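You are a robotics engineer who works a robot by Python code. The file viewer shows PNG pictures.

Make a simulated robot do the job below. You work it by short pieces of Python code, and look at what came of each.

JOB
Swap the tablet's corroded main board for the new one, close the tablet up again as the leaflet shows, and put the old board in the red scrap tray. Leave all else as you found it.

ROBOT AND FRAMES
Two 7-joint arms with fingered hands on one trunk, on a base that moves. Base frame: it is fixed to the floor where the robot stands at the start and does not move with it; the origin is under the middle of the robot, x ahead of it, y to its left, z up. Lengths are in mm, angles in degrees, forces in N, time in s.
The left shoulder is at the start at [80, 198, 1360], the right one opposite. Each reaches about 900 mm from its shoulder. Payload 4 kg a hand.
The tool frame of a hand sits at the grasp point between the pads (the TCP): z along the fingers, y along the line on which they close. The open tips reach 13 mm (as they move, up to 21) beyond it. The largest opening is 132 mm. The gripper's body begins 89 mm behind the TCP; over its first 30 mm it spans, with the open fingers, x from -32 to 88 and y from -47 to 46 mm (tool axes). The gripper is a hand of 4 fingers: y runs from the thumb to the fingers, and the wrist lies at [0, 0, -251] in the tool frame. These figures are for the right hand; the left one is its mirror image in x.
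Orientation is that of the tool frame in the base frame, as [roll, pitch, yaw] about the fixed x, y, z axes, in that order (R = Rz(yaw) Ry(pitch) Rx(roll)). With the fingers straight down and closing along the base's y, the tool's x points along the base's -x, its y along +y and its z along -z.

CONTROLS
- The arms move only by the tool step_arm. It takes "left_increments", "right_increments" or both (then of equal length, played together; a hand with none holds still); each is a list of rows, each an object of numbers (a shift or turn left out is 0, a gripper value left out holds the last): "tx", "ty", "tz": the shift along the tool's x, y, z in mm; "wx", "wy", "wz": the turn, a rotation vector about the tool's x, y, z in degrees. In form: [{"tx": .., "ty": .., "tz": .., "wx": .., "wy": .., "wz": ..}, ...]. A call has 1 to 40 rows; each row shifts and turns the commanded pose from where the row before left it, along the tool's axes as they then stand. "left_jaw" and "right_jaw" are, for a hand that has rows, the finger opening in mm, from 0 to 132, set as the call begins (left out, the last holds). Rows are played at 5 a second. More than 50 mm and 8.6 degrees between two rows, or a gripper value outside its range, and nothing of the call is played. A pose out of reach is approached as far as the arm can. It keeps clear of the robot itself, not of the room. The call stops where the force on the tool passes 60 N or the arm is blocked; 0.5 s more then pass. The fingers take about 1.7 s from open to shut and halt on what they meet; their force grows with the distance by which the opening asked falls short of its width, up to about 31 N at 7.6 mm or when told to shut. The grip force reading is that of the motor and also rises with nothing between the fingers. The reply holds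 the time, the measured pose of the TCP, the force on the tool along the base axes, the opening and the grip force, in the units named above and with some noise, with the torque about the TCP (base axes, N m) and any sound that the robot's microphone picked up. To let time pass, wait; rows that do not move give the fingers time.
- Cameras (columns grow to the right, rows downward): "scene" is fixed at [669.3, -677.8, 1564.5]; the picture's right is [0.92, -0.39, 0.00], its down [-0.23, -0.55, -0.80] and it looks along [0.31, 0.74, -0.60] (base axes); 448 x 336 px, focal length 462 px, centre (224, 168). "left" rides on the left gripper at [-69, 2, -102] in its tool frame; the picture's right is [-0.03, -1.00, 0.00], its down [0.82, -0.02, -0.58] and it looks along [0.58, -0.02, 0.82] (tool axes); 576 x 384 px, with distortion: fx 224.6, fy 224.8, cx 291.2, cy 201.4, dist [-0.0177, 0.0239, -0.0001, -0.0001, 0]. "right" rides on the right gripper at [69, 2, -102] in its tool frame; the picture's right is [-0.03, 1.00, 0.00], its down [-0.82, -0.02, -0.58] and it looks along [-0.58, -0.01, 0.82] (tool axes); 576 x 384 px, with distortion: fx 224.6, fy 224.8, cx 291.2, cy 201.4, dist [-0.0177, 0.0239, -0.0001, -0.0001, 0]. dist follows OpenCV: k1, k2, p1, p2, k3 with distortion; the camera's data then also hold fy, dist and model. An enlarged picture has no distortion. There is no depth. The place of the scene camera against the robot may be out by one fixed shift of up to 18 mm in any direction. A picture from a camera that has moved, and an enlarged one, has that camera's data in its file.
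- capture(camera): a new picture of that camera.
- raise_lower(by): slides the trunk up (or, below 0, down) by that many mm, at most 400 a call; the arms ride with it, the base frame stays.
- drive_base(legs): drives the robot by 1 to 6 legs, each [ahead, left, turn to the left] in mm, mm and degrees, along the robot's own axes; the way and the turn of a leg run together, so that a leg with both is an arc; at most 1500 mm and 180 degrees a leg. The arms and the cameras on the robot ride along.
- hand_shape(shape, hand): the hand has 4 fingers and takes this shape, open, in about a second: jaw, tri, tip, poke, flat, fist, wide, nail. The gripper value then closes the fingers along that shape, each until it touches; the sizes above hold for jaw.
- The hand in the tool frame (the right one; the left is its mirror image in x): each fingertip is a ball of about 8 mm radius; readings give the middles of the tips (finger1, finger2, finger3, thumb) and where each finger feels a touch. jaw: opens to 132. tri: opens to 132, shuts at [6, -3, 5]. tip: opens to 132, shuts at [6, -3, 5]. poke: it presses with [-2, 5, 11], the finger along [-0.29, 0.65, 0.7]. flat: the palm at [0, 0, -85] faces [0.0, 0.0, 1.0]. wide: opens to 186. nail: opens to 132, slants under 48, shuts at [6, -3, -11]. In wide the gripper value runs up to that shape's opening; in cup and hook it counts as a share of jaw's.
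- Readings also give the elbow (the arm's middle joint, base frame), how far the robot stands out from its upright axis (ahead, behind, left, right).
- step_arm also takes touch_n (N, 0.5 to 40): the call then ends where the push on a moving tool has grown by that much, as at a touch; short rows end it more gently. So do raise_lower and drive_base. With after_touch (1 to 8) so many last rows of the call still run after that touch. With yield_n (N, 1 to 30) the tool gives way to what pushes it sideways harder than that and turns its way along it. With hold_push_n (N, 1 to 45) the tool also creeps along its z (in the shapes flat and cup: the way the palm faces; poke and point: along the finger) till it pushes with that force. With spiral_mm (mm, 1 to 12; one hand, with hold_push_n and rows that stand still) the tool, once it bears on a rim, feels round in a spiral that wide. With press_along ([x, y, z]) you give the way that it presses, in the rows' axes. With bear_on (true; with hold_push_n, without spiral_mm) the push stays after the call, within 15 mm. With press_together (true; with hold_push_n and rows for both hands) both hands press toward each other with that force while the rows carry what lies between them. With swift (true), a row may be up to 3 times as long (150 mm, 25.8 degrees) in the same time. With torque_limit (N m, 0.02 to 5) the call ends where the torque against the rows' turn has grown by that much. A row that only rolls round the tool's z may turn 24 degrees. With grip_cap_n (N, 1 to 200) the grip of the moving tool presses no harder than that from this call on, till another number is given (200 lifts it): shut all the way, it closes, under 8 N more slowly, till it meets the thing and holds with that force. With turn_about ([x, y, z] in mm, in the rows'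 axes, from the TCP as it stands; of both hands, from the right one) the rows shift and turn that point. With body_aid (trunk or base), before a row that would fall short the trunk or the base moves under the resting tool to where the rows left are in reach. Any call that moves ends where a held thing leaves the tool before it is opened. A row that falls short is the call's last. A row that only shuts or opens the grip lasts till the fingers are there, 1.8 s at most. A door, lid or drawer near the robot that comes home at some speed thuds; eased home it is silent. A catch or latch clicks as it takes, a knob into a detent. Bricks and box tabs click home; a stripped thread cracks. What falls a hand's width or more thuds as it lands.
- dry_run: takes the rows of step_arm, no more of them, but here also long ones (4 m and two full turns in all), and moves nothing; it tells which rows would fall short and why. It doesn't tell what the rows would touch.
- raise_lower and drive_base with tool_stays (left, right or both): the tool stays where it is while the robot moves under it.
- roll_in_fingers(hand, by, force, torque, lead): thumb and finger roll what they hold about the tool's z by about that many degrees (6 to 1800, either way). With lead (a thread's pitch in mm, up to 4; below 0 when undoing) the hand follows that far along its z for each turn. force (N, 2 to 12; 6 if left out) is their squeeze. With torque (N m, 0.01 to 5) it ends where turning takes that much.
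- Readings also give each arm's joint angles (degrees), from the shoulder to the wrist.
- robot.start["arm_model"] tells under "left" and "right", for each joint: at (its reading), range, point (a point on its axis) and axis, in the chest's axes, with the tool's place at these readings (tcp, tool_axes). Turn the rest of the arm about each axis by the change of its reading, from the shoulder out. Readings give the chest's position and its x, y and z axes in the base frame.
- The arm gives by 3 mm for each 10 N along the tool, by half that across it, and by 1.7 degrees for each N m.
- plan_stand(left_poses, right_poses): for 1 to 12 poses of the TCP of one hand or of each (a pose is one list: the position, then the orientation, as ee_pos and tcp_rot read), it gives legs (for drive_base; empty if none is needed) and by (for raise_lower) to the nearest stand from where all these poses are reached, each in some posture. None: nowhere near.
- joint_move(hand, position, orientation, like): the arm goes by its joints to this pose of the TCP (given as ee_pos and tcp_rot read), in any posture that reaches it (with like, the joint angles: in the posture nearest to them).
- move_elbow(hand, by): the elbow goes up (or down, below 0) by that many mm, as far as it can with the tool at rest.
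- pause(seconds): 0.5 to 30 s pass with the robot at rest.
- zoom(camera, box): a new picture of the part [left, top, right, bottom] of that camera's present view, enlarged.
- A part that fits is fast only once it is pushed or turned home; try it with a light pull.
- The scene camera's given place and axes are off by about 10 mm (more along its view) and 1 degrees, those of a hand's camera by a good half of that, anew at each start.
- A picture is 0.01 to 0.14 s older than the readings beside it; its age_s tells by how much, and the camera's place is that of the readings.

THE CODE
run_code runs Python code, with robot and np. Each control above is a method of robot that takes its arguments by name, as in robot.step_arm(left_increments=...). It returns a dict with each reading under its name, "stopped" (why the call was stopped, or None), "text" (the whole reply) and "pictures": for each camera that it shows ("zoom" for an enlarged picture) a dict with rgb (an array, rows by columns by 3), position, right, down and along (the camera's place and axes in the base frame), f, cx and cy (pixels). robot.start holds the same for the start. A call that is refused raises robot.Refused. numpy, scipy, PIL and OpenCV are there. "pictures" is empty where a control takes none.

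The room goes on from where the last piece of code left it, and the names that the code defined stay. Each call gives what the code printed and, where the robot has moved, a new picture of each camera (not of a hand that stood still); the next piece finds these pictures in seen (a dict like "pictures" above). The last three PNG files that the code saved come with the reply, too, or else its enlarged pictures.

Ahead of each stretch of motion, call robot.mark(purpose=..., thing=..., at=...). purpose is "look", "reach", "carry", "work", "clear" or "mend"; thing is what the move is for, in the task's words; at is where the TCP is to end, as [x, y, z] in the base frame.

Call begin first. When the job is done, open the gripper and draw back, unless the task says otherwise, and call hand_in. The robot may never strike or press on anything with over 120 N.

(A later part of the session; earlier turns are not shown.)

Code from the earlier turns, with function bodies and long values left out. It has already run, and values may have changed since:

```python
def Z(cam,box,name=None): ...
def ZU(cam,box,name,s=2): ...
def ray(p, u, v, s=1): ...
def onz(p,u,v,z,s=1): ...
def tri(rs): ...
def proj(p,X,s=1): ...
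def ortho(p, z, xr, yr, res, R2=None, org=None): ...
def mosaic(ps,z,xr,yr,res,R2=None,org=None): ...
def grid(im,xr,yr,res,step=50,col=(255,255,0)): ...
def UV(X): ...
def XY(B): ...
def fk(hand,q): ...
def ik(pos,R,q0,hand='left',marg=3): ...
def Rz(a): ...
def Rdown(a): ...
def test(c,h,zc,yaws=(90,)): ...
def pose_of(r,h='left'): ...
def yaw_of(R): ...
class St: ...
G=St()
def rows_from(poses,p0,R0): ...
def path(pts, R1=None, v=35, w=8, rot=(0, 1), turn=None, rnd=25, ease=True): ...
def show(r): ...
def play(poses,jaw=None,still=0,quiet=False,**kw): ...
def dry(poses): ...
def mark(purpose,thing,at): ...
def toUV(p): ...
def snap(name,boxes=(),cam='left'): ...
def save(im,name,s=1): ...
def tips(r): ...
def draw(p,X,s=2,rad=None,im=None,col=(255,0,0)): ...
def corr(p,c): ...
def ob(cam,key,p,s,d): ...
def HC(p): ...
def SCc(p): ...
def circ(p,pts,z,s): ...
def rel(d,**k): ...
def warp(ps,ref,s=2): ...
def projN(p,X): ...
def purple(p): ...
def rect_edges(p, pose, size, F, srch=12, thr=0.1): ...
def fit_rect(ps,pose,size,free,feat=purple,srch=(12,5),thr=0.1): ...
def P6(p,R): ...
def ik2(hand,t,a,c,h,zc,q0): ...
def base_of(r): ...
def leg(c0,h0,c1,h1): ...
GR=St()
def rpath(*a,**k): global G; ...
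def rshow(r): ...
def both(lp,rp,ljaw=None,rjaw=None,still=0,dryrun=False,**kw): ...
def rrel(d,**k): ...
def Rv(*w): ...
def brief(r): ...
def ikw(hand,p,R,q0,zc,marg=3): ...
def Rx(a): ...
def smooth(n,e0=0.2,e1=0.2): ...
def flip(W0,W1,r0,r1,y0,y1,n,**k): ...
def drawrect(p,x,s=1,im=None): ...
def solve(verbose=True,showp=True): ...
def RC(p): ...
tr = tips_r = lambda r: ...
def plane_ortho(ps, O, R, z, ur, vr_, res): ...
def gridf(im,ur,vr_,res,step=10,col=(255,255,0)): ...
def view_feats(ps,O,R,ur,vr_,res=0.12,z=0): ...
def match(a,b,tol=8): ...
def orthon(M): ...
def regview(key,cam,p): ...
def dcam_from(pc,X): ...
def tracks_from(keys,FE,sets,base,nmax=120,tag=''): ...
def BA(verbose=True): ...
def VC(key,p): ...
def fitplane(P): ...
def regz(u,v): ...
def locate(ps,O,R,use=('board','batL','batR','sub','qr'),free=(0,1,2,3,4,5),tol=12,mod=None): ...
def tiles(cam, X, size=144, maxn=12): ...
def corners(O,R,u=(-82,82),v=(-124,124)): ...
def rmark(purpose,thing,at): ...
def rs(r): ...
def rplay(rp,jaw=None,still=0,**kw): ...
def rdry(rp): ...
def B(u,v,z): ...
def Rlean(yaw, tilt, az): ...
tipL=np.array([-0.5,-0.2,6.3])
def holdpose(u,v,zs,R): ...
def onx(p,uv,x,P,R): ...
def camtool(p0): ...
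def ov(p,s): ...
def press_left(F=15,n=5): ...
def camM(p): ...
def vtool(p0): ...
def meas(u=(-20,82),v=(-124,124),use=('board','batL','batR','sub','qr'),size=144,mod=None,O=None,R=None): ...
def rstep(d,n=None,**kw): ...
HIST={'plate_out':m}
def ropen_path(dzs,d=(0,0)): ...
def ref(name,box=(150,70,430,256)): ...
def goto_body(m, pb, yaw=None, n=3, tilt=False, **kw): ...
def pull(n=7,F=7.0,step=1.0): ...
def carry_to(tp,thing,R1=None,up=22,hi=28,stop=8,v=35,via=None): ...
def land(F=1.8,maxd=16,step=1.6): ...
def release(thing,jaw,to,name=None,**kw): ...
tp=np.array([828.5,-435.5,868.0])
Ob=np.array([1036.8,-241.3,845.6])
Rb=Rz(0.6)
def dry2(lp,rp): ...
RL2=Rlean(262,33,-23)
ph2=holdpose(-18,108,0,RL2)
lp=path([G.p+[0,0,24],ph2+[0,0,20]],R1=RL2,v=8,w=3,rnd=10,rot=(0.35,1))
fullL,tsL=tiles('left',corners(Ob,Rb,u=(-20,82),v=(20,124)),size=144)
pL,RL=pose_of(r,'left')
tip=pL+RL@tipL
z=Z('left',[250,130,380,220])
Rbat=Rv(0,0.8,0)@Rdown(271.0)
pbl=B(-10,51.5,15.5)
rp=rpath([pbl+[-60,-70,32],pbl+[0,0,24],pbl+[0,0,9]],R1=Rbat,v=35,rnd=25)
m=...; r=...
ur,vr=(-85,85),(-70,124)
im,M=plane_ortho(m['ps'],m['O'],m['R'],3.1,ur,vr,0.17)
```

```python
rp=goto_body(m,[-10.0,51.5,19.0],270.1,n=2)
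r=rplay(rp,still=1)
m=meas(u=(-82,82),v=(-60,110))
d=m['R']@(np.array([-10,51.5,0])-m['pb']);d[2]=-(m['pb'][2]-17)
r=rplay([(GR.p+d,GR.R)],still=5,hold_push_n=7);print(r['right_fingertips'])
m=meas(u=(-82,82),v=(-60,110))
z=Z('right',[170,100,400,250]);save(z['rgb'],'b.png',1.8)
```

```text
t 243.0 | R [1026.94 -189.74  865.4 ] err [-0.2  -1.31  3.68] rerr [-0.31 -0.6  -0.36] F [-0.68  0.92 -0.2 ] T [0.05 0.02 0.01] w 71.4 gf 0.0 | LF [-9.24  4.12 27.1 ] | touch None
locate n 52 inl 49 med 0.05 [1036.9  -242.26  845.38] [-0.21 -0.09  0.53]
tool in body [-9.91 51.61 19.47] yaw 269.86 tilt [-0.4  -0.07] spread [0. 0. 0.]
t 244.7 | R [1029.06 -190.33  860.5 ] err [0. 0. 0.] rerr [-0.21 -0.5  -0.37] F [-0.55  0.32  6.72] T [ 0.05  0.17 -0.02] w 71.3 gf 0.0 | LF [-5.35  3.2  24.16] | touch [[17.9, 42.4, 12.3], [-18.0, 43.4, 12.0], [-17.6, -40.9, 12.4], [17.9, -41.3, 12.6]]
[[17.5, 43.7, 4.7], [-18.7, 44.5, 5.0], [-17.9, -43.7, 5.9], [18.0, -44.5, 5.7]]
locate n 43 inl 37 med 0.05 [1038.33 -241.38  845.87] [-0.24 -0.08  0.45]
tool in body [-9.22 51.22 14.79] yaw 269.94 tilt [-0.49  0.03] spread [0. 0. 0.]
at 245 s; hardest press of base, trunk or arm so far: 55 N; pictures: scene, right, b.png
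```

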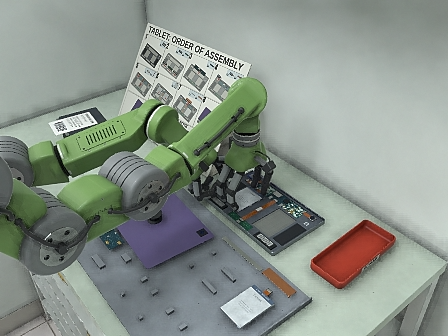

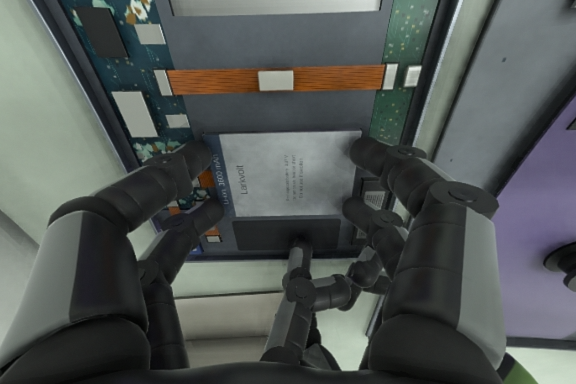

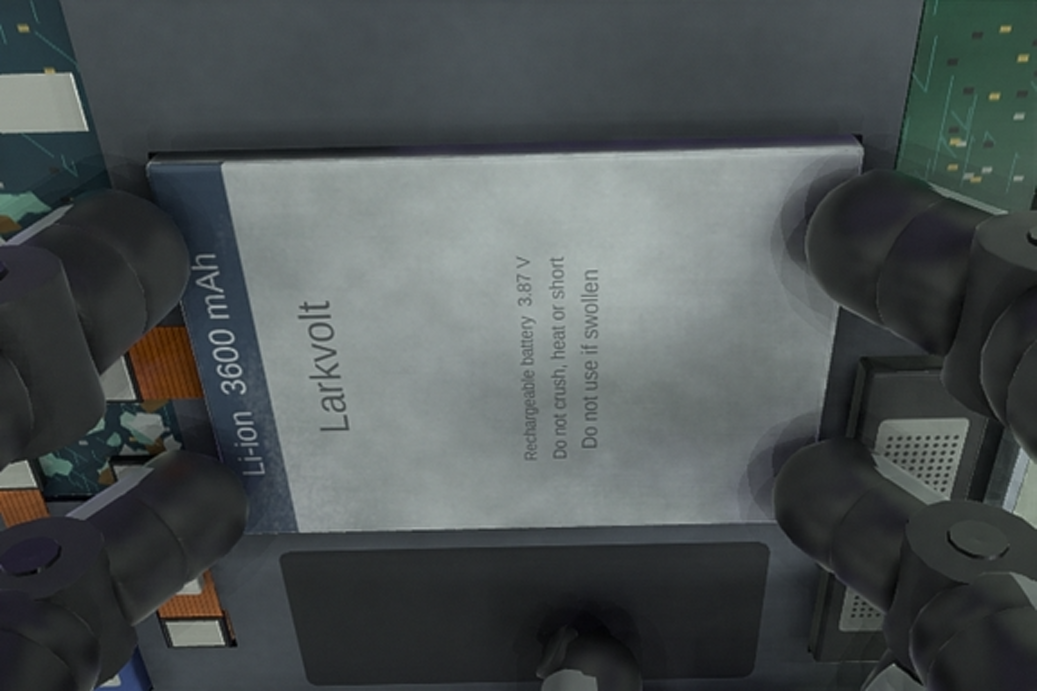

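```python
r=rplay([],jaw=45,still=4,hold_push_n=7,grip_cap_n=22);print(r['right_fingertips'])
ref('batL_seated',(130,60,450,273));m=meas(u=(-82,82),v=(-60,110));HIST['batL_grip']=m
if all(t is not None for t in r['right_touch']) and 59<r['right_grip_width']<66:
    rmark('work','pull the left battery out of its seat',GR.p+[0,0,9])
    r=rplay([(GR.p+[0,0,1.1*i],GR.R) for i in range(1,11)],still=1);print(r['right_fingertips'])
z=Z('right',[170,100,400,250]);save(z['rgb'],'b.png',1.8)
```

```text
t 246.0 | R [1028.39 -190.14  860.3 ] err [0. 0. 0.] rerr [-0.11 -0.6  -0.37] F [-1.97 -0.22  7.76] T [0.08 0.09 0.02] w 61.7 gf 21.7 | LF [-0.93  3.19 25.19] | touch [[19.0, 43.6, 14.2], [-19.0, 43.4, 13.7], [-18.4, -39.7, 14.3], [14.4, -39.7, 14.4]]
[[18.0, 43.3, 5.3], [-17.4, 42.7, 5.3], [-18.4, -39.3, 3.8], [18.6, -36.9, 4.8]]
locate n 50 inl 48 med 0.05 [1038.89 -241.62  846.07] [-0.33 -0.03  0.48]
tool in body [-8.82 51.07 15.58] yaw 269.86 tilt [-0.2   0.21] spread [0. 0. 0.]
t 249.2 | R [1028.26 -190.62  867.8 ] err [-0.13 -0.48 -3.5 ] rerr [-0.21 -0.6  -0.37] F [-0.1   0.03 -0.2 ] T [0.01 0.03 0.  ] w 62.0 gf 21.7 | LF [ 1.79  3.45 25.8 ] | touch [[19.2, 43.3, 14.1], [-18.8, 42.9, 13.9], [-18.7, -39.6, 14.5], [16.0, -40.2, 13.2]]
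   ! heard: pop
[[18.5, 41.9, 5.0], [-18.3, 41.9, 5.5], [-17.9, -40.4, 5.1], [17.4, -37.4, 4.7]]
at 249 s; hardest press of base, trunk or arm so far: 55 N; pictures: scene, right, b.png
```

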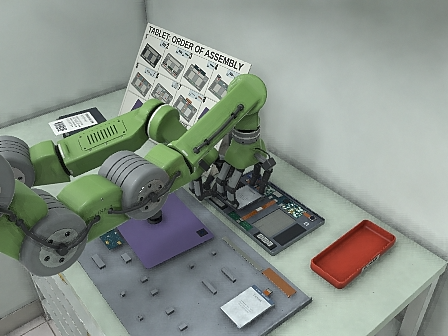

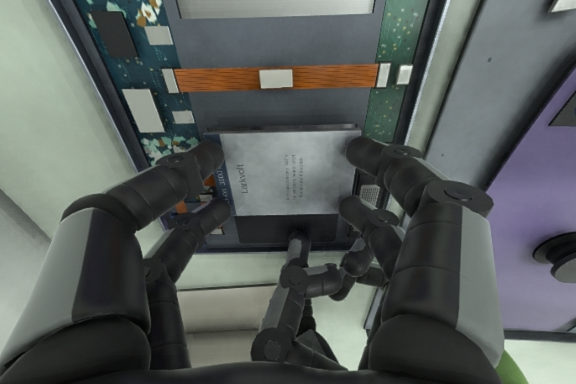

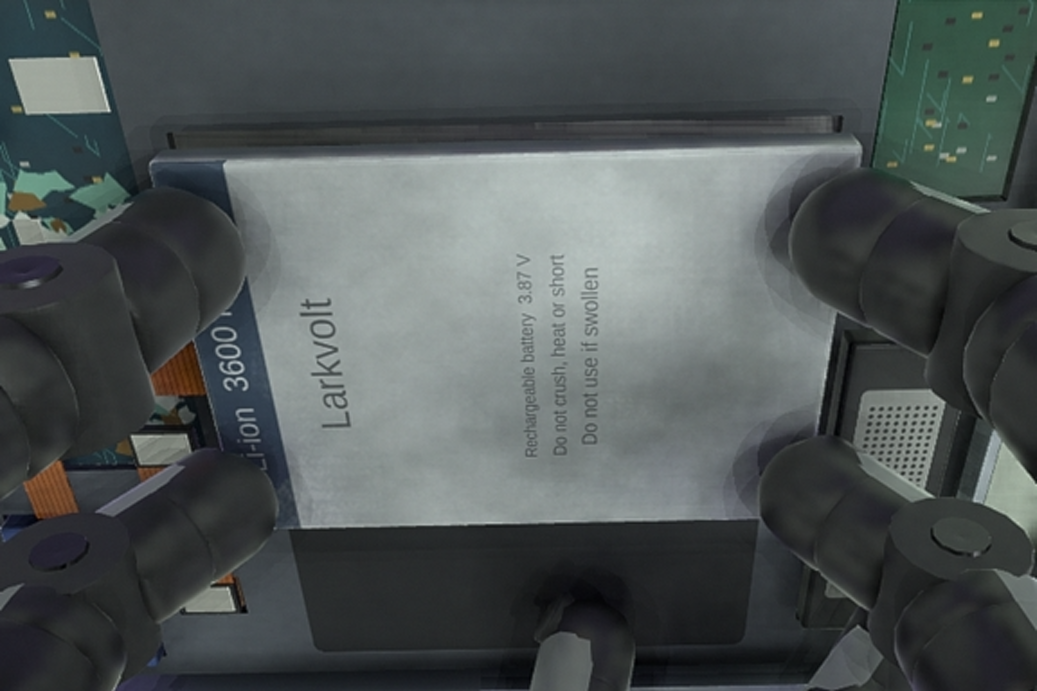

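```python
GR.p=GR.p+[0,0,-3.5]
r=carry_to([827.0,-350.0,868.8],'left battery to the parts mat',up=20,hi=26,stop=8)
if r and not r['stopped']: r=land(F=2.0)
if r['stopped'] and 'changed by as much' in r['stopped']:
    r=release('left battery',71,[30,15,32],'batL')
    z=Z('scene',[180,240,310,336]);save(z['rgb'],'a.png',1.5)
```

```text
11 every row is in reach
t 251.9 | R [ 823.53 -349.59  877.1 ] err [-3.47  0.41  0.3 ] rerr [-0.01 -0.5  -0.37] F [-0.41  1.15 -0.2 ] T [-0.    0.02  0.01] w 62.0 gf 21.8 | LF [ 1.78  2.31 26.2 ] | touch [[18.6, 43.4, 14.3], [-18.6, 43.0, 14.4], [-19.8, -41.2, 13.7], [16.0, -41.0, 14.0]]
t 253.5 | R [ 824.19 -350.19  869.8 ] err [0. 0. 0.] rerr [-0.01 -0.5  -0.37] F [0.35 0.52 0.3 ] T [ 0.02 -0.01  0.  ] w 62.0 gf 22.3 | LF [ 3.69  0.95 25.9 ] | touch [[18.6, 43.0, 14.3], [-19.0, 42.9, 13.8], [-19.4, -41.5, 14.0], [16.0, -41.2, 14.4]]
   ! stopped in row 6 (right hand): the force on the tool changed by as much as was asked; the commanded pose now lies on the row's line, as far along as the tool got
[[18.5, 41.9, 5.0], [-18.3, 41.9, 5.5], [-17.9, -40.4, 5.1], [17.4, -37.4, 4.7]]
t 256.0 | R [ 853.16 -334.77  901.2 ] err [-1.03  0.42 -0.6 ] rerr [-0.11 -0.3  -0.27] F [ 0.08  0.29 -0.5 ] T [ 0.02 -0.01 -0.02] w 71.1 gf 0.0 | LF [ 2.27  0.72 26.3 ] | touch None
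at 256 s; hardest press of base, trunk or arm so far: 55 N; pictures: scene, right, a.png
```

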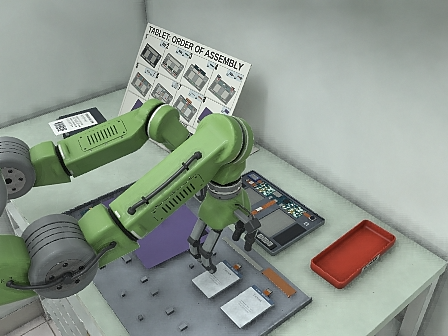

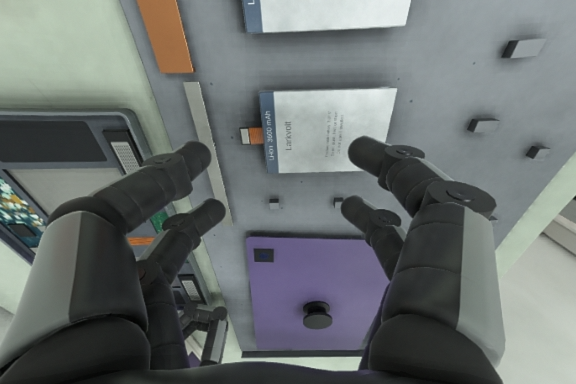

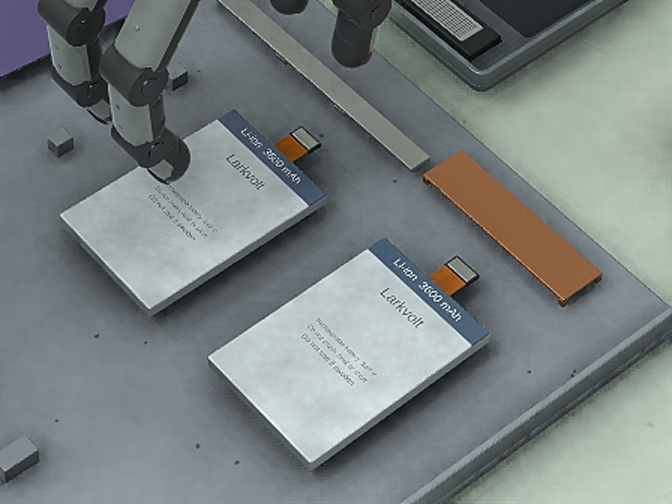

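```python
r=robot.hand_shape(shape='nail',hand='right');G.last=r
G.p=pose_of(r)[0]
Ob=np.array([1037.5,-241.5,845.6]);Rb=Rz(0.5)
RL3=Rlean(262,29,-20);ph3=holdpose(-43,89,0,RL3)
lp=path([G.p+[0,0,30],ph3+[0,0,27]],R1=RL3,v=8,w=3,rnd=10,rot=(0.4,1))
Rs=Rv(0,0.5,0)@Rdown(270.9)
pf=B(-8.8,18,-1.4)
rp=rpath([pf+[-50,-35,45],pf+[0,0,25],pf+[0,0,12]],R1=Rs,v=30,rnd=25)
print(dry2(lp,rp))
print(dry2(lp+[(ph3-[0,0,8],RL3)]*2,rp+[(pf,Rs)]*4))
```

```text
10 every row is in reach
14 every row is in reach
at 257 s; hardest press of base, trunk or arm so far: 55 N; pictures: scene, right
```

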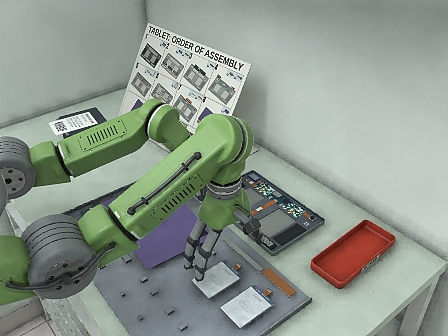

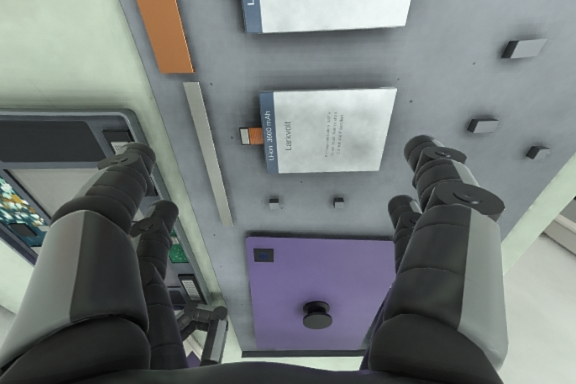

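```python
rmark('reach','long flex cable',pf)
r=both(lp,rp,rjaw=16,still=1)
G.p=pose_of(r)[0]
def left_down(ph,F):
    d=ph+[0,0,3]-G.p;n=max(1,int(np.ceil(np.linalg.norm(d)/6)))
    robot.mark(purpose='work',thing='hold the tablet down',at=[float(x) for x in XY(ph)])
    r=play([(G.p+d*i/n,G.R) for i in range(1,n+1)],still=7,hold_push_n=F,bear_on=True,press_along=[float(x) for x in G.R.T@[0,0,-1.]]) if np.linalg.norm(d)<6 else None
    if r is None:
        r=play([(G.p+d*i/n,G.R) for i in range(1,n+1)],quiet=True)
        r=play([],still=7,hold_push_n=F,bear_on=True,press_along=[float(x) for x in G.R.T@[0,0,-1.]])
    return r
print(G.p-ph3)
r=left_down(ph3,26)
m=meas(u=(-82,82),v=(-80,110),use=('board','sub','qr'));HIST['lflex_hover']=m
ur,vr=(-85,85),(-90,124);im,M=plane_ortho(m['ps'],m['O'],m['R'],0,ur,vr,0.17);save(gridf(im,ur,vr,0.17),'b.png')
```

```text
t 260.4 stop: None | pos [ 987.83 -151.91  866.6 ] err [ -2.77   0.39 -19.97] yaw 260.6 rerr [-0.14 -0.11  0.08] | F [0.34 0.11 0.1 ] T [0.02 0.03 0.01] | w 0.0 gf 0.1
    left joints allow a turn about the tool's z of: [150.0, -180.0]
    right joints allow a turn about the tool's z of: [230.0, -130.0]
    hardest press of base, trunk or arm so far: 55 N
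    stops so far: 3
RIGHT pos [1030.04 -224.22  857.7 ] err [ 1.5  -0.64  1.5 ] yaw 270.9 rerr [-0.  -0.4  0. ] | F [-0.64  0.7  -0.2 ] T [-0.02 -0.    0.01] | w 16.0 gf 0.2 {}
[-2.77  0.39  7.03]
t 262.5 stop: None | pos [ 991.92 -153.25  858.4 ] err [0. 0. 0.] yaw 260.5 rerr [-0.59 -1.65  0.15] | F [-7.53  4.27 27.2 ] T [-0.04 -0.05  0.01] | w 0.0 gf 0.0
    left_mean force: [-5.04, 0.82, 21.34]
    left_still pressing with: 26
    left_touch: [-, -, -, [-0.2, 2.0, 13.8]]
    left joints allow a turn about the tool's z of: [160.0, -180.0]
    hardest press of base, trunk or arm so far: 55 N
    stops so far: 3
locate n 175 inl 161 med 0.06 [1029.34 -236.7   846.34] [-0.28  0.04  2.61]
tool in body [-1.69 14.63 13.69] yaw 268.42 tilt [0.04 0.17] spread [0. 0. 0.]
at 262 s; hardest press of base, trunk or arm so far: 55 N; pictures: scene, right, left, b.png
```

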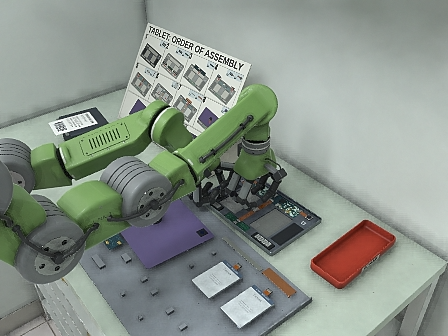

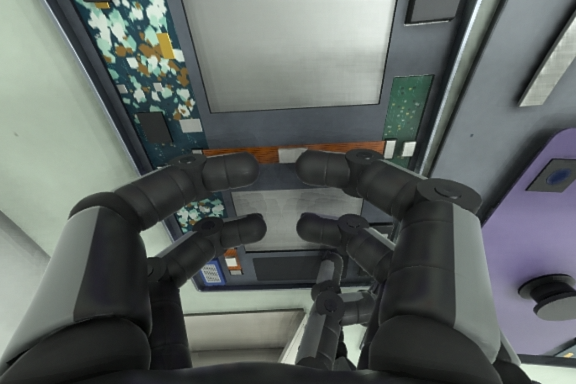

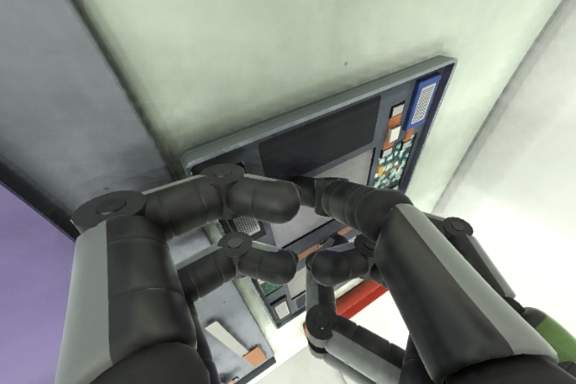

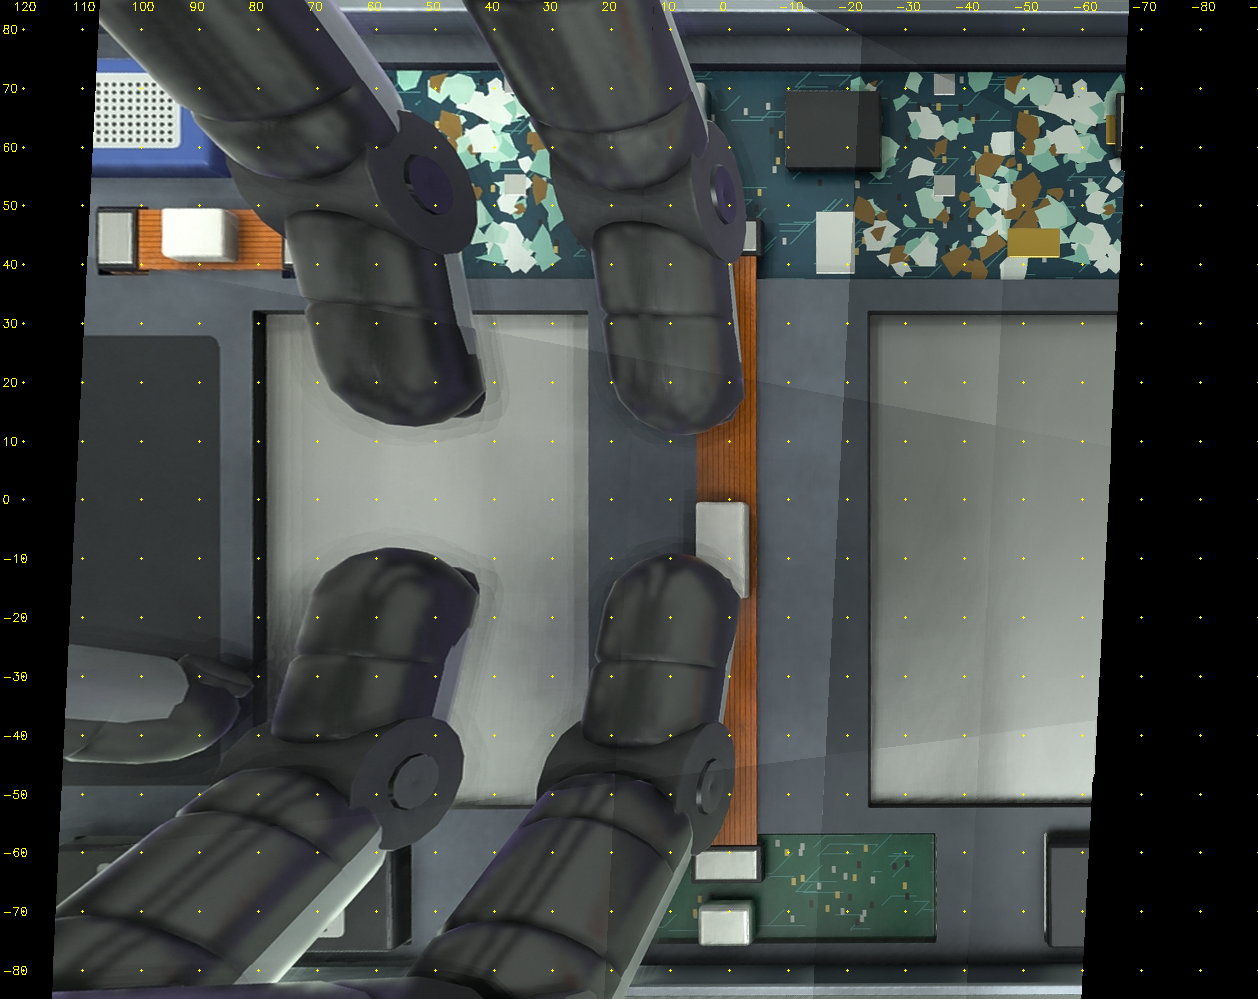

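```python
Ob=np.r_[m['O'][:2],845.6];Rb=Rz(2.6)
BU=('board','sub','qr')
rp=goto_body(m,[-8.5,18.0,4.5],270.0,n=3)
r=rplay(rp,still=1)
m=meas(u=(-82,82),v=(-80,60),use=BU)
d=m['R']@(np.array([-8.5,18.0,0])-m['pb']);d[2]=-(m['pb'][2]-0.5)
r=rplay([(GR.p+d,GR.R)],still=5,hold_push_n=4);print(r['right_fingertips'])
m=meas(u=(-82,82),v=(-80,60),use=BU)
z=Z('right',[200,110,360,216]);save(z['rgb'],'b.png',1.8)
z=Z('scene',[222,190,282,235]);save(z['rgb'],'a.png',2)
```

```text
t 264.5 | R [1022.95 -221.74  848.2 ] err [ 1.37 -1.17  1.2 ] rerr [-0.07 -0.9  -0.38] F [0.08 0.29 1.1 ] T [ 0.01  0.04 -0.01] w 16.0 gf 0.1 | LF [-9.62  2.36 27.4 ] | touch None
locate n 208 inl 194 med 0.09 [1029.7  -239.17  844.53] [-0.34 -0.67  2.41]
tool in body [-5.73 16.76  3.68] yaw 269.72 tilt [-0.42  0.13] spread [0. 0. 0.]
t 266.2 | R [1020.77 -220.61  842.9 ] err [0. 0. 0.] rerr [-0.28 -0.81 -0.38] F [ 0.04 -0.3   2.95] T [-0.09 -0.01  0.03] w 16.4 gf 0.1 | LF [-9.14  2.15 26.04] | touch [[18.0, 15.6, -4.2], None, None, [18.4, -15.0, -2.3]]
[[17.4, 16.4, -10.5], [-17.4, 15.7, -10.8], [-17.6, -16.3, -10.3], [18.4, -16.3, -11.3]]
locate n 191 inl 180 med 0.10 [1030.86 -238.4   845.46] [-0.21 -0.62  2.37]
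tool in body [-8.3  17.94 -2.94] yaw 269.73 tilt [-0.27  0.  ] spread [0. 0. 0.]
at 266 s; hardest press of base, trunk or arm so far: 55 N; pictures: scene, right, b.png, a.png
```

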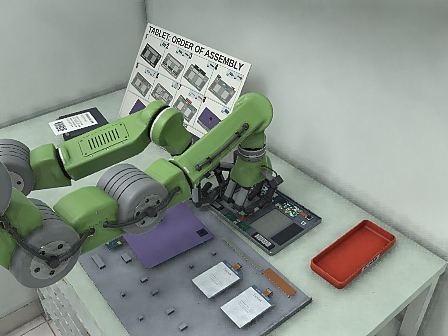

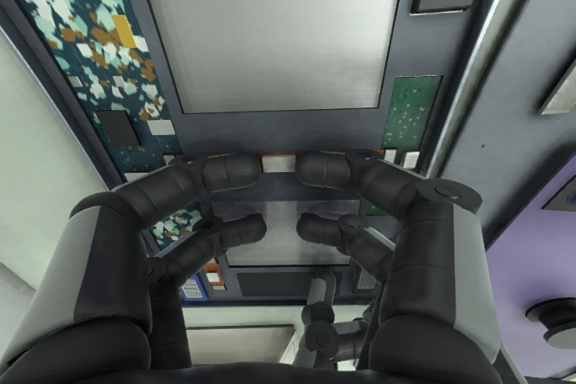

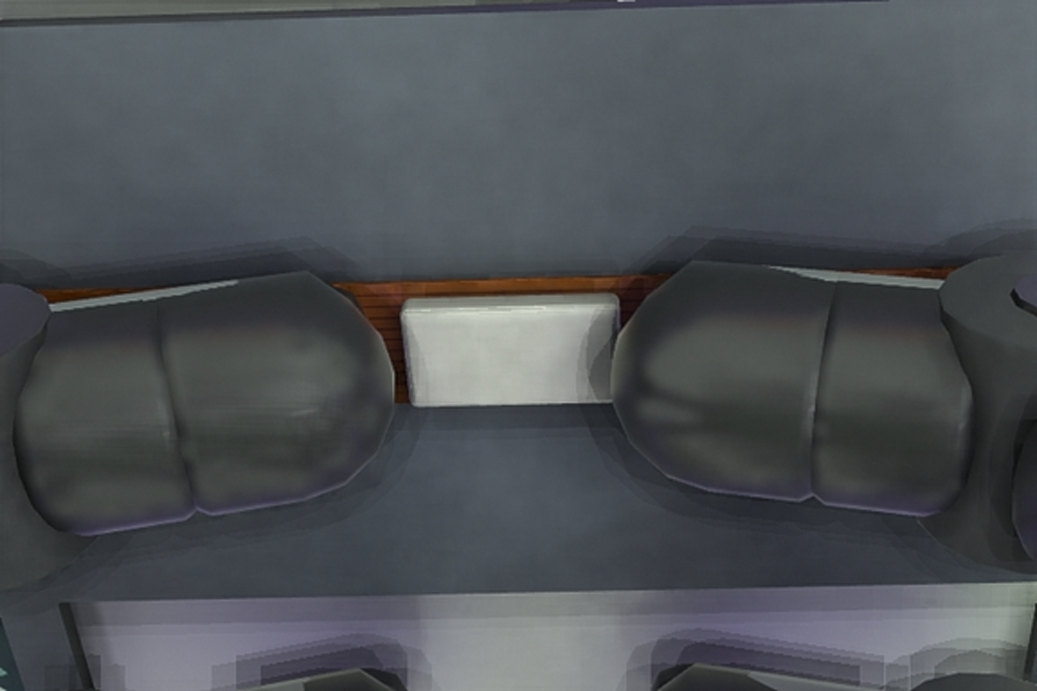

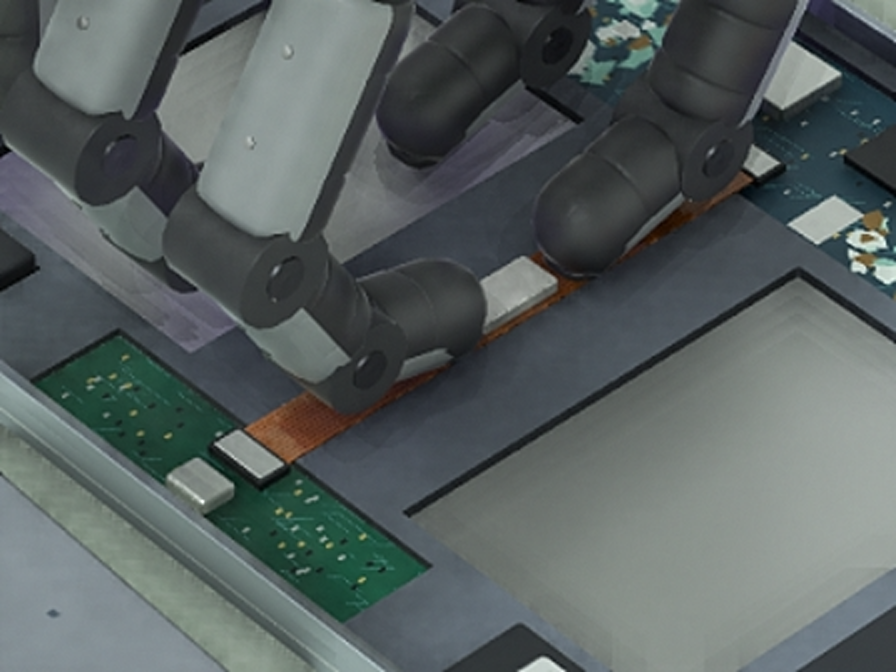

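```python
r=rplay([],jaw=0,still=4,hold_push_n=3,grip_cap_n=14);print(r['right_fingertips'])
ref('lflex_seated',(130,60,450,273));m=meas(u=(-82,82),v=(-80,60),use=BU);HIST['lflex_grip']=m
z=Z('right',[200,110,360,216]);save(z['rgb'],'b.png',1.8)
```

```text
t 267.5 | R [1020.6  -220.46  842.6 ] err [0. 0. 0.] rerr [-0.18 -0.81 -0.28] F [-0.41 -0.28  3.1 ] T [-0.01 -0.03  0.01] w 6.7 gf 4.8 | LF [-9.41  1.87 26.28] | touch [[16.4, 9.3, -5.7], None, None, [18.4, -8.4, -6.1]]
[[18.2, 14.4, -11.9], [-18.5, 6.1, -11.7], [-17.8, -6.8, -11.5], [17.7, -13.5, -12.6]]
locate n 205 inl 199 med 0.09 [1030.92 -238.36  845.47] [-0.2  -0.71  2.38]
tool in body [-8.47 18.19 -3.19] yaw 269.71 tilt [-0.46  0.05] spread [0. 0. 0.]
at 268 s; hardest press of base, trunk or arm so far: 55 N; pictures: scene, right, b.png
```

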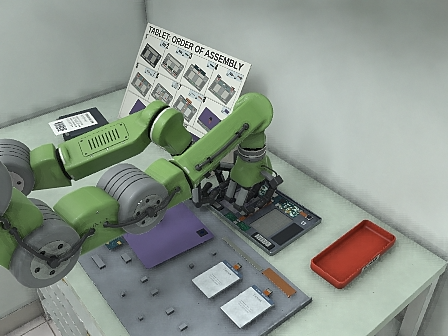

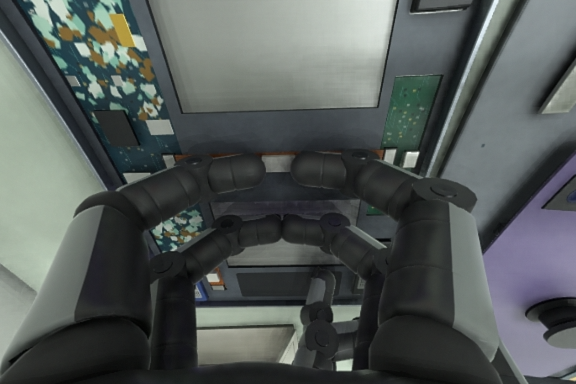

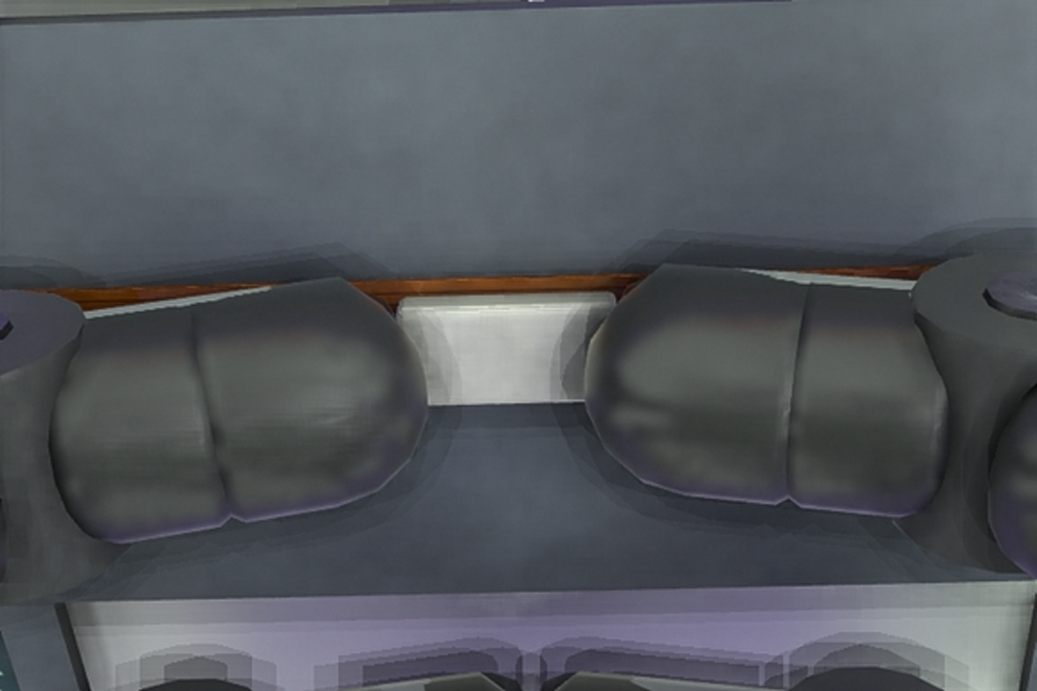

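```python
r=rplay([],jaw=0,still=5,grip_cap_n=18);print(r['right_fingertips']);print(r['text'][:200])
z=Z('right',[200,110,360,216]);save(z['rgb'],'b.png',1.8)
```

```text
t 268.9 | R [1020.92 -220.45  843.1 ] err [0.32 0.02 0.5 ] rerr [-0.27 -0.81 -0.28] F [-0.73 -0.2   3.07] T [-0.05 -0.04  0.  ] w 5.8 gf 4.7 | LF [-8.86  1.52 25.81] | touch [[18.6, 8.1, -5.0], None, None, [17.7, -7.8, -6.1]]
[[17.4, 13.5, -11.4], [-18.5, 6.1, -11.7], [-17.8, -6.8, -11.5], [17.7, -13.4, -11.2]]
time_s: 268.9
left_ee_pos: [994.9, 117.1, 858.4]
left_tcp_rot: [-150.0, -6.2, -84.0]
left_ft_force: [-6.5, -0.3, 26.1]
left_mean force: [-8.94, -0.9, 25.81]
left_still pressing with: 26
left_ft_torque
at 269 s; hardest press of base, trunk or arm so far: 55 N; pictures: scene, b.png
```

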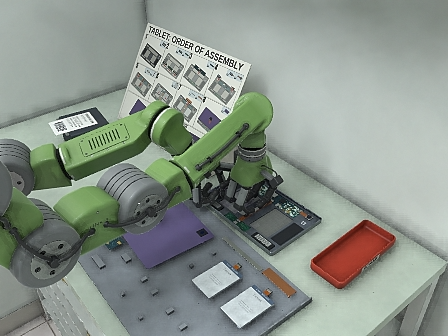

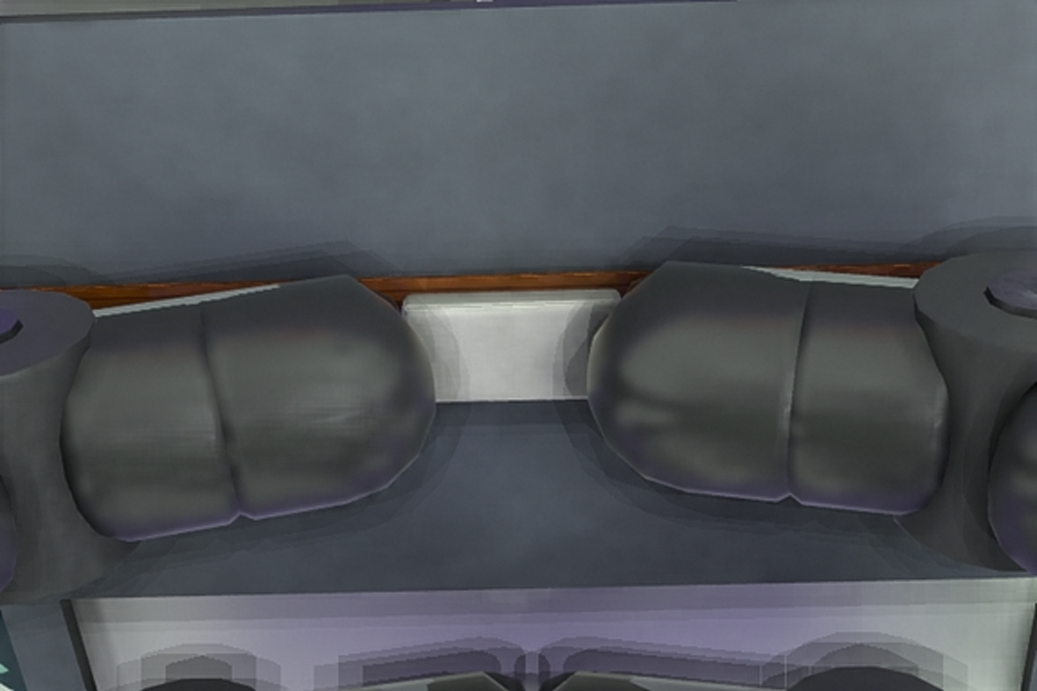

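```python
r=rplay([(GR.p+[0,0,0.8],GR.R),(GR.p+[0,0,1.6],GR.R)],jaw=0,still=4,grip_cap_n=16);print(r['right_fingertips'])
m=meas(u=(-82,82),v=(-80,60),use=BU)
z=Z('right',[200,110,360,216]);save(z['rgb'],'b.png',1.8)
```

```text
t 270.2 | R [1020.37 -218.32  843.2 ] err [-0.24  2.14 -1.  ] rerr [-0.18 -0.71 -0.28] F [ 0.12 -2.03  1.75] T [-0.04  0.01  0.01] w 5.6 gf 4.8 | LF [-7.71  2.58 26.48] | touch [[18.2, 7.7, -4.9], None, None, [17.0, -7.8, -5.0]]
[[17.4, 13.5, -11.4], [-18.5, 6.1, -11.7], [-17.8, -6.8, -11.5], [17.7, -13.4, -11.2]]
locate n 240 inl 229 med 0.10 [1030.63 -237.8   846.68] [-0.11 -0.76  2.45]
tool in body [-8.32 18.33 -2.16] yaw 269.72 tilt [-0.46  0.09] spread [0. 0. 0.]
at 270 s; hardest press of base, trunk or arm so far: 55 N; pictures: scene, b.png
```

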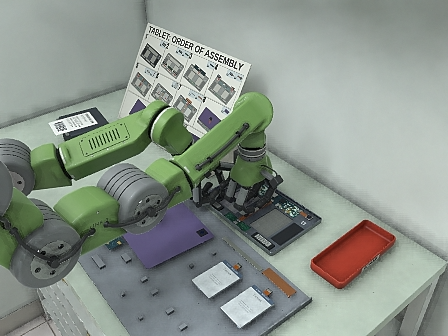

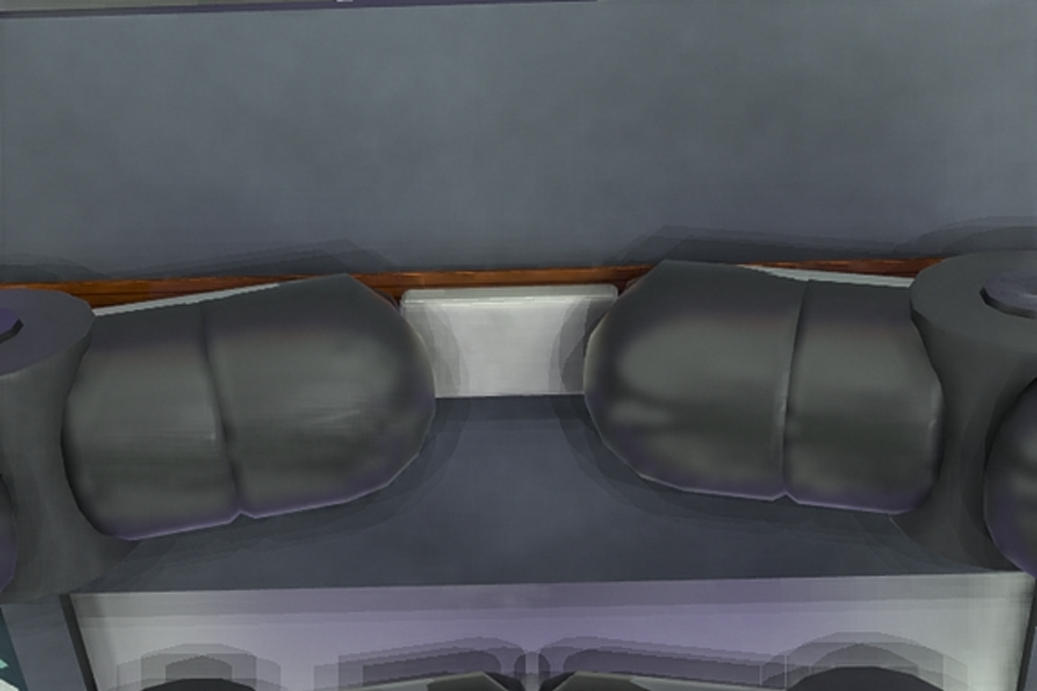

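```python
r=rplay([(GR.p+[0,-0.8,0.6],GR.R)],jaw=15,still=2)
m=meas(u=(-82,82),v=(-80,60),use=BU)
if -1.9<m['pb'][2]<-0.4:
    r=rplay([],jaw=0,still=4,grip_cap_n=15);print(r['right_fingertips'])
    m=meas(u=(-82,82),v=(-80,60),use=BU)
z=Z('right',[200,110,360,216]);save(z['rgb'],'b.png',1.8)
```

```text
t 271.3 | R [1020.98 -219.84  843.1 ] err [ 0.38  1.42 -1.7 ] rerr [-0.18 -0.71 -0.28] F [ 0.01 -0.16  1.41] T [-0.06  0.03  0.  ] w 13.4 gf 0.1 | LF [-8.13  1.91 26.65] | touch [[18.3, 18.1, -2.9], None, None, None]
locate n 208 inl 198 med 0.10 [1030.07 -238.89  846.19] [-0.32 -0.72  2.39]
tool in body [-8.93 17.62 -2.45] yaw 269.75 tilt [-0.43  0.09] spread [0. 0. 0.]
at 271 s; hardest press of base, trunk or arm so far: 55 N; pictures: scene, right, b.png
```

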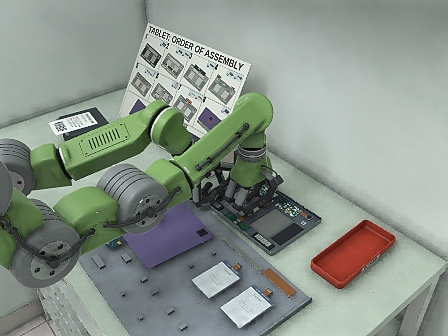

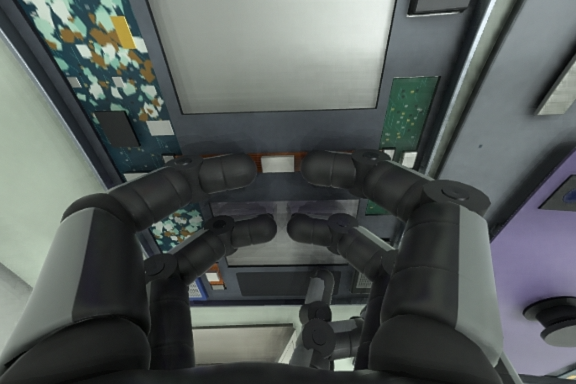

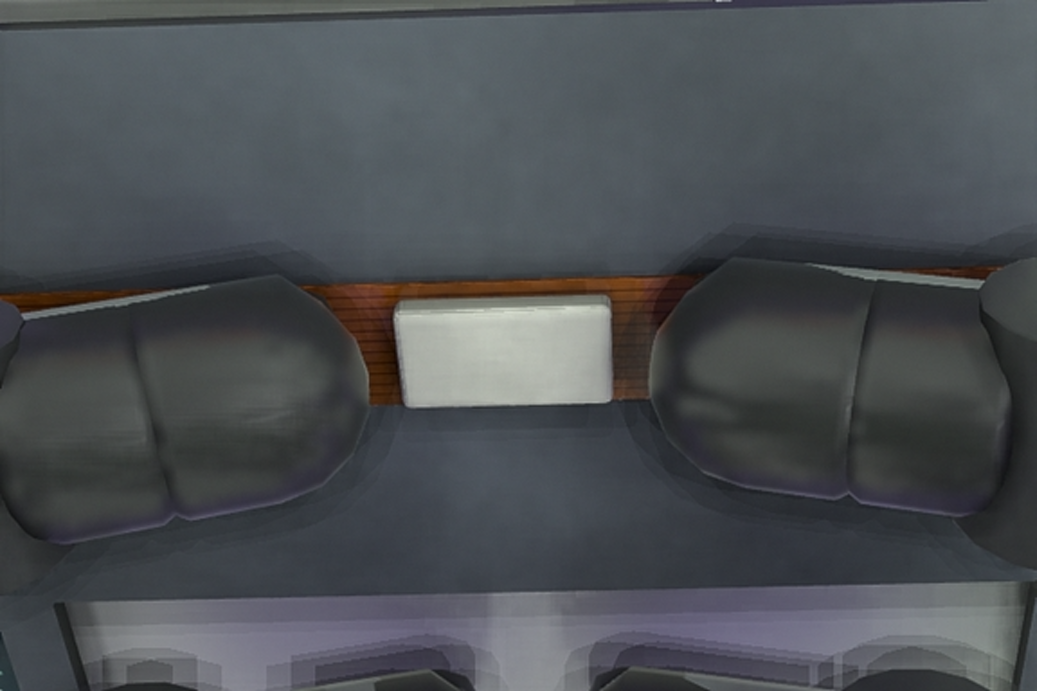

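```python
r=rplay([(GR.p+[0.2,0.2,1.4],GR.R)],still=2);print(r['right_fingertips'])
m=meas(u=(-82,82),v=(-80,60),use=BU)
if -1.9<m['pb'][2]<-0.5:
    r=rplay([],jaw=0,still=4,grip_cap_n=15);print(r['right_fingertips'])
    m=meas(u=(-82,82),v=(-80,60),use=BU)
z=Z('right',[200,110,360,216]);save(z['rgb'],'b.png',1.8)
```

```text
t 272.0 | R [1020.54 -219.93  844.4 ] err [-0.26  1.14 -1.8 ] rerr [-0.08 -0.7  -0.38] F [ 0.11  0.43 -0.2 ] T [ 0.02 -0.01  0.04] w 15.7 gf 0.0 | LF [-8.49  1.79 26.36] | touch None
[[17.5, 16.9, -11.0], [-18.1, 14.1, -11.6], [-18.1, -13.6, -11.6], [18.3, -15.9, -11.9]]
locate n 207 inl 201 med 0.09 [1030.05 -238.03  845.84] [-0.23 -0.67  2.42]
tool in body [-8.44 17.61 -0.71] yaw 269.74 tilt [-0.45  0.12] spread [0. 0. 0.]
t 273.7 | R [1020.71 -220.08  844.7 ] err [-0.09  0.99 -1.5 ] rerr [-0.08 -0.7  -0.48] F [-0.65 -0.01  0.4 ] T [-0.03 -0.   -0.05] w 3.6 gf 15.0 | LF [-8.3   1.41 26.09] | touch [[16.4, 7.9, -3.2], None, None, [14.3, -7.8, -2.2]]
[[18.4, 13.1, -10.1], [-17.3, 6.3, -13.4], [-18.3, -4.4, -11.6], [18.0, -12.1, -10.1]]
locate n 231 inl 225 med 0.10 [1031.14 -238.1   845.1 ] [-0.21 -0.85  2.36]
tool in body [-8.27 17.47 -0.32] yaw 269.62 tilt [-0.53  0.13] spread [0. 0. 0.]
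at 274 s; hardest press of base, trunk or arm so far: 55 N; pictures: scene, right, b.png
```

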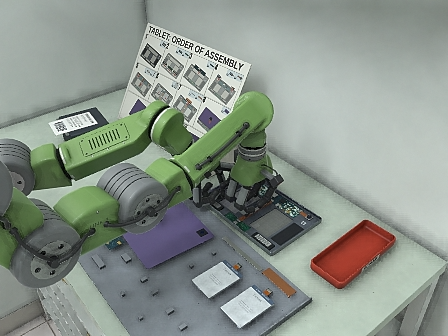

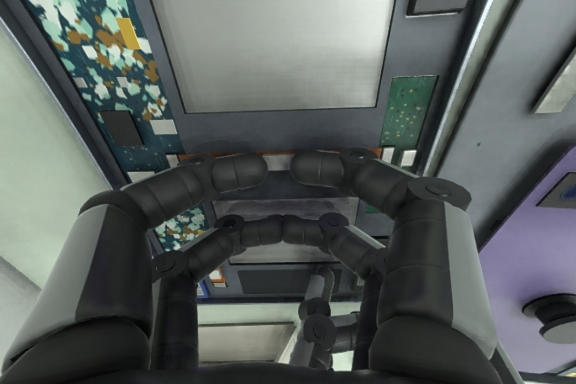

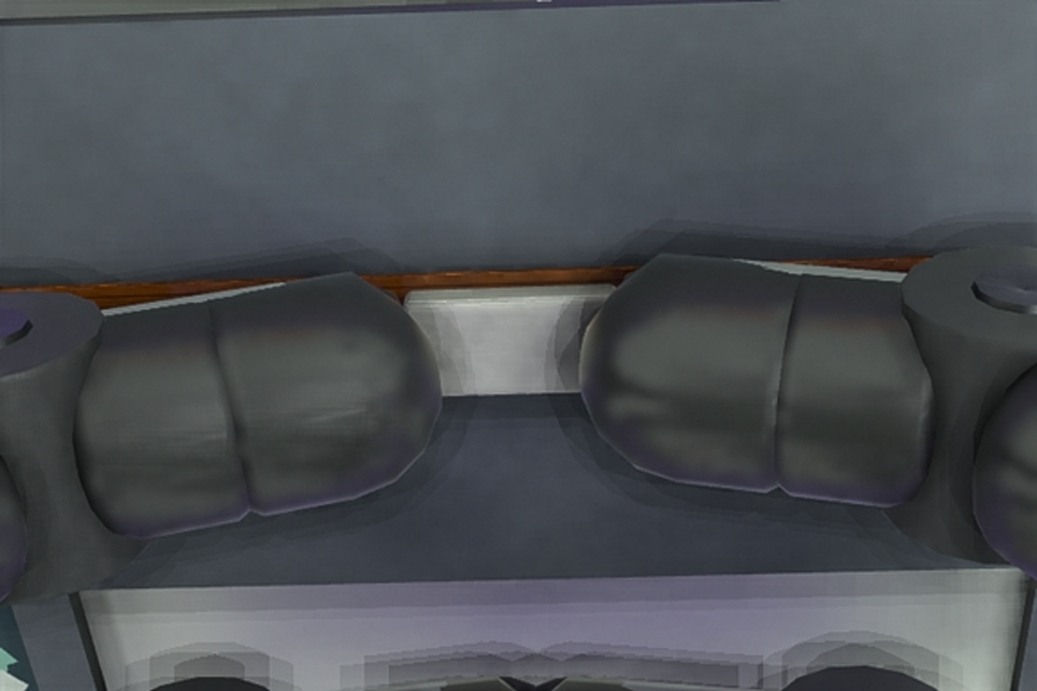

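```python
ref('lflex_seated',(130,60,450,273));HIST['lflex_grip']=m
rmark('work','pull the long flex off its connectors',GR.p+[0,0,8])
r=rplay([(GR.p+[0,0,1.0*i],GR.R) for i in range(1,10)],still=1);print(r['right_fingertips'])
z=Z('right',[130,80,450,240]);save(z['rgb'],'b.png',1.8)
z=Z('scene',[222,186,282,231]);save(z['rgb'],'a.png',2)
```

```text
t 276.1 | R [1022.24 -220.92  852.3 ] err [ 1.44  0.15 -2.9 ] rerr [ 0.02 -0.7  -0.38] F [ 0.25 -0.59 -0.5 ] T [0.01 0.02 0.02] w 2.6 gf 14.8 | LF [-7.77  1.53 27.3 ] | touch [[14.8, 8.5, -2.7], None, None, [16.2, -7.0, -3.3]]
   ! heard: pop
[[18.4, 13.1, -10.1], [-17.3, 6.3, -13.4], [-18.3, -4.4, -11.6], [18.0, -12.1, -10.1]]
at 276 s; hardest press of base, trunk or arm so far: 55 N; pictures: scene, right, b.png, a.png
```

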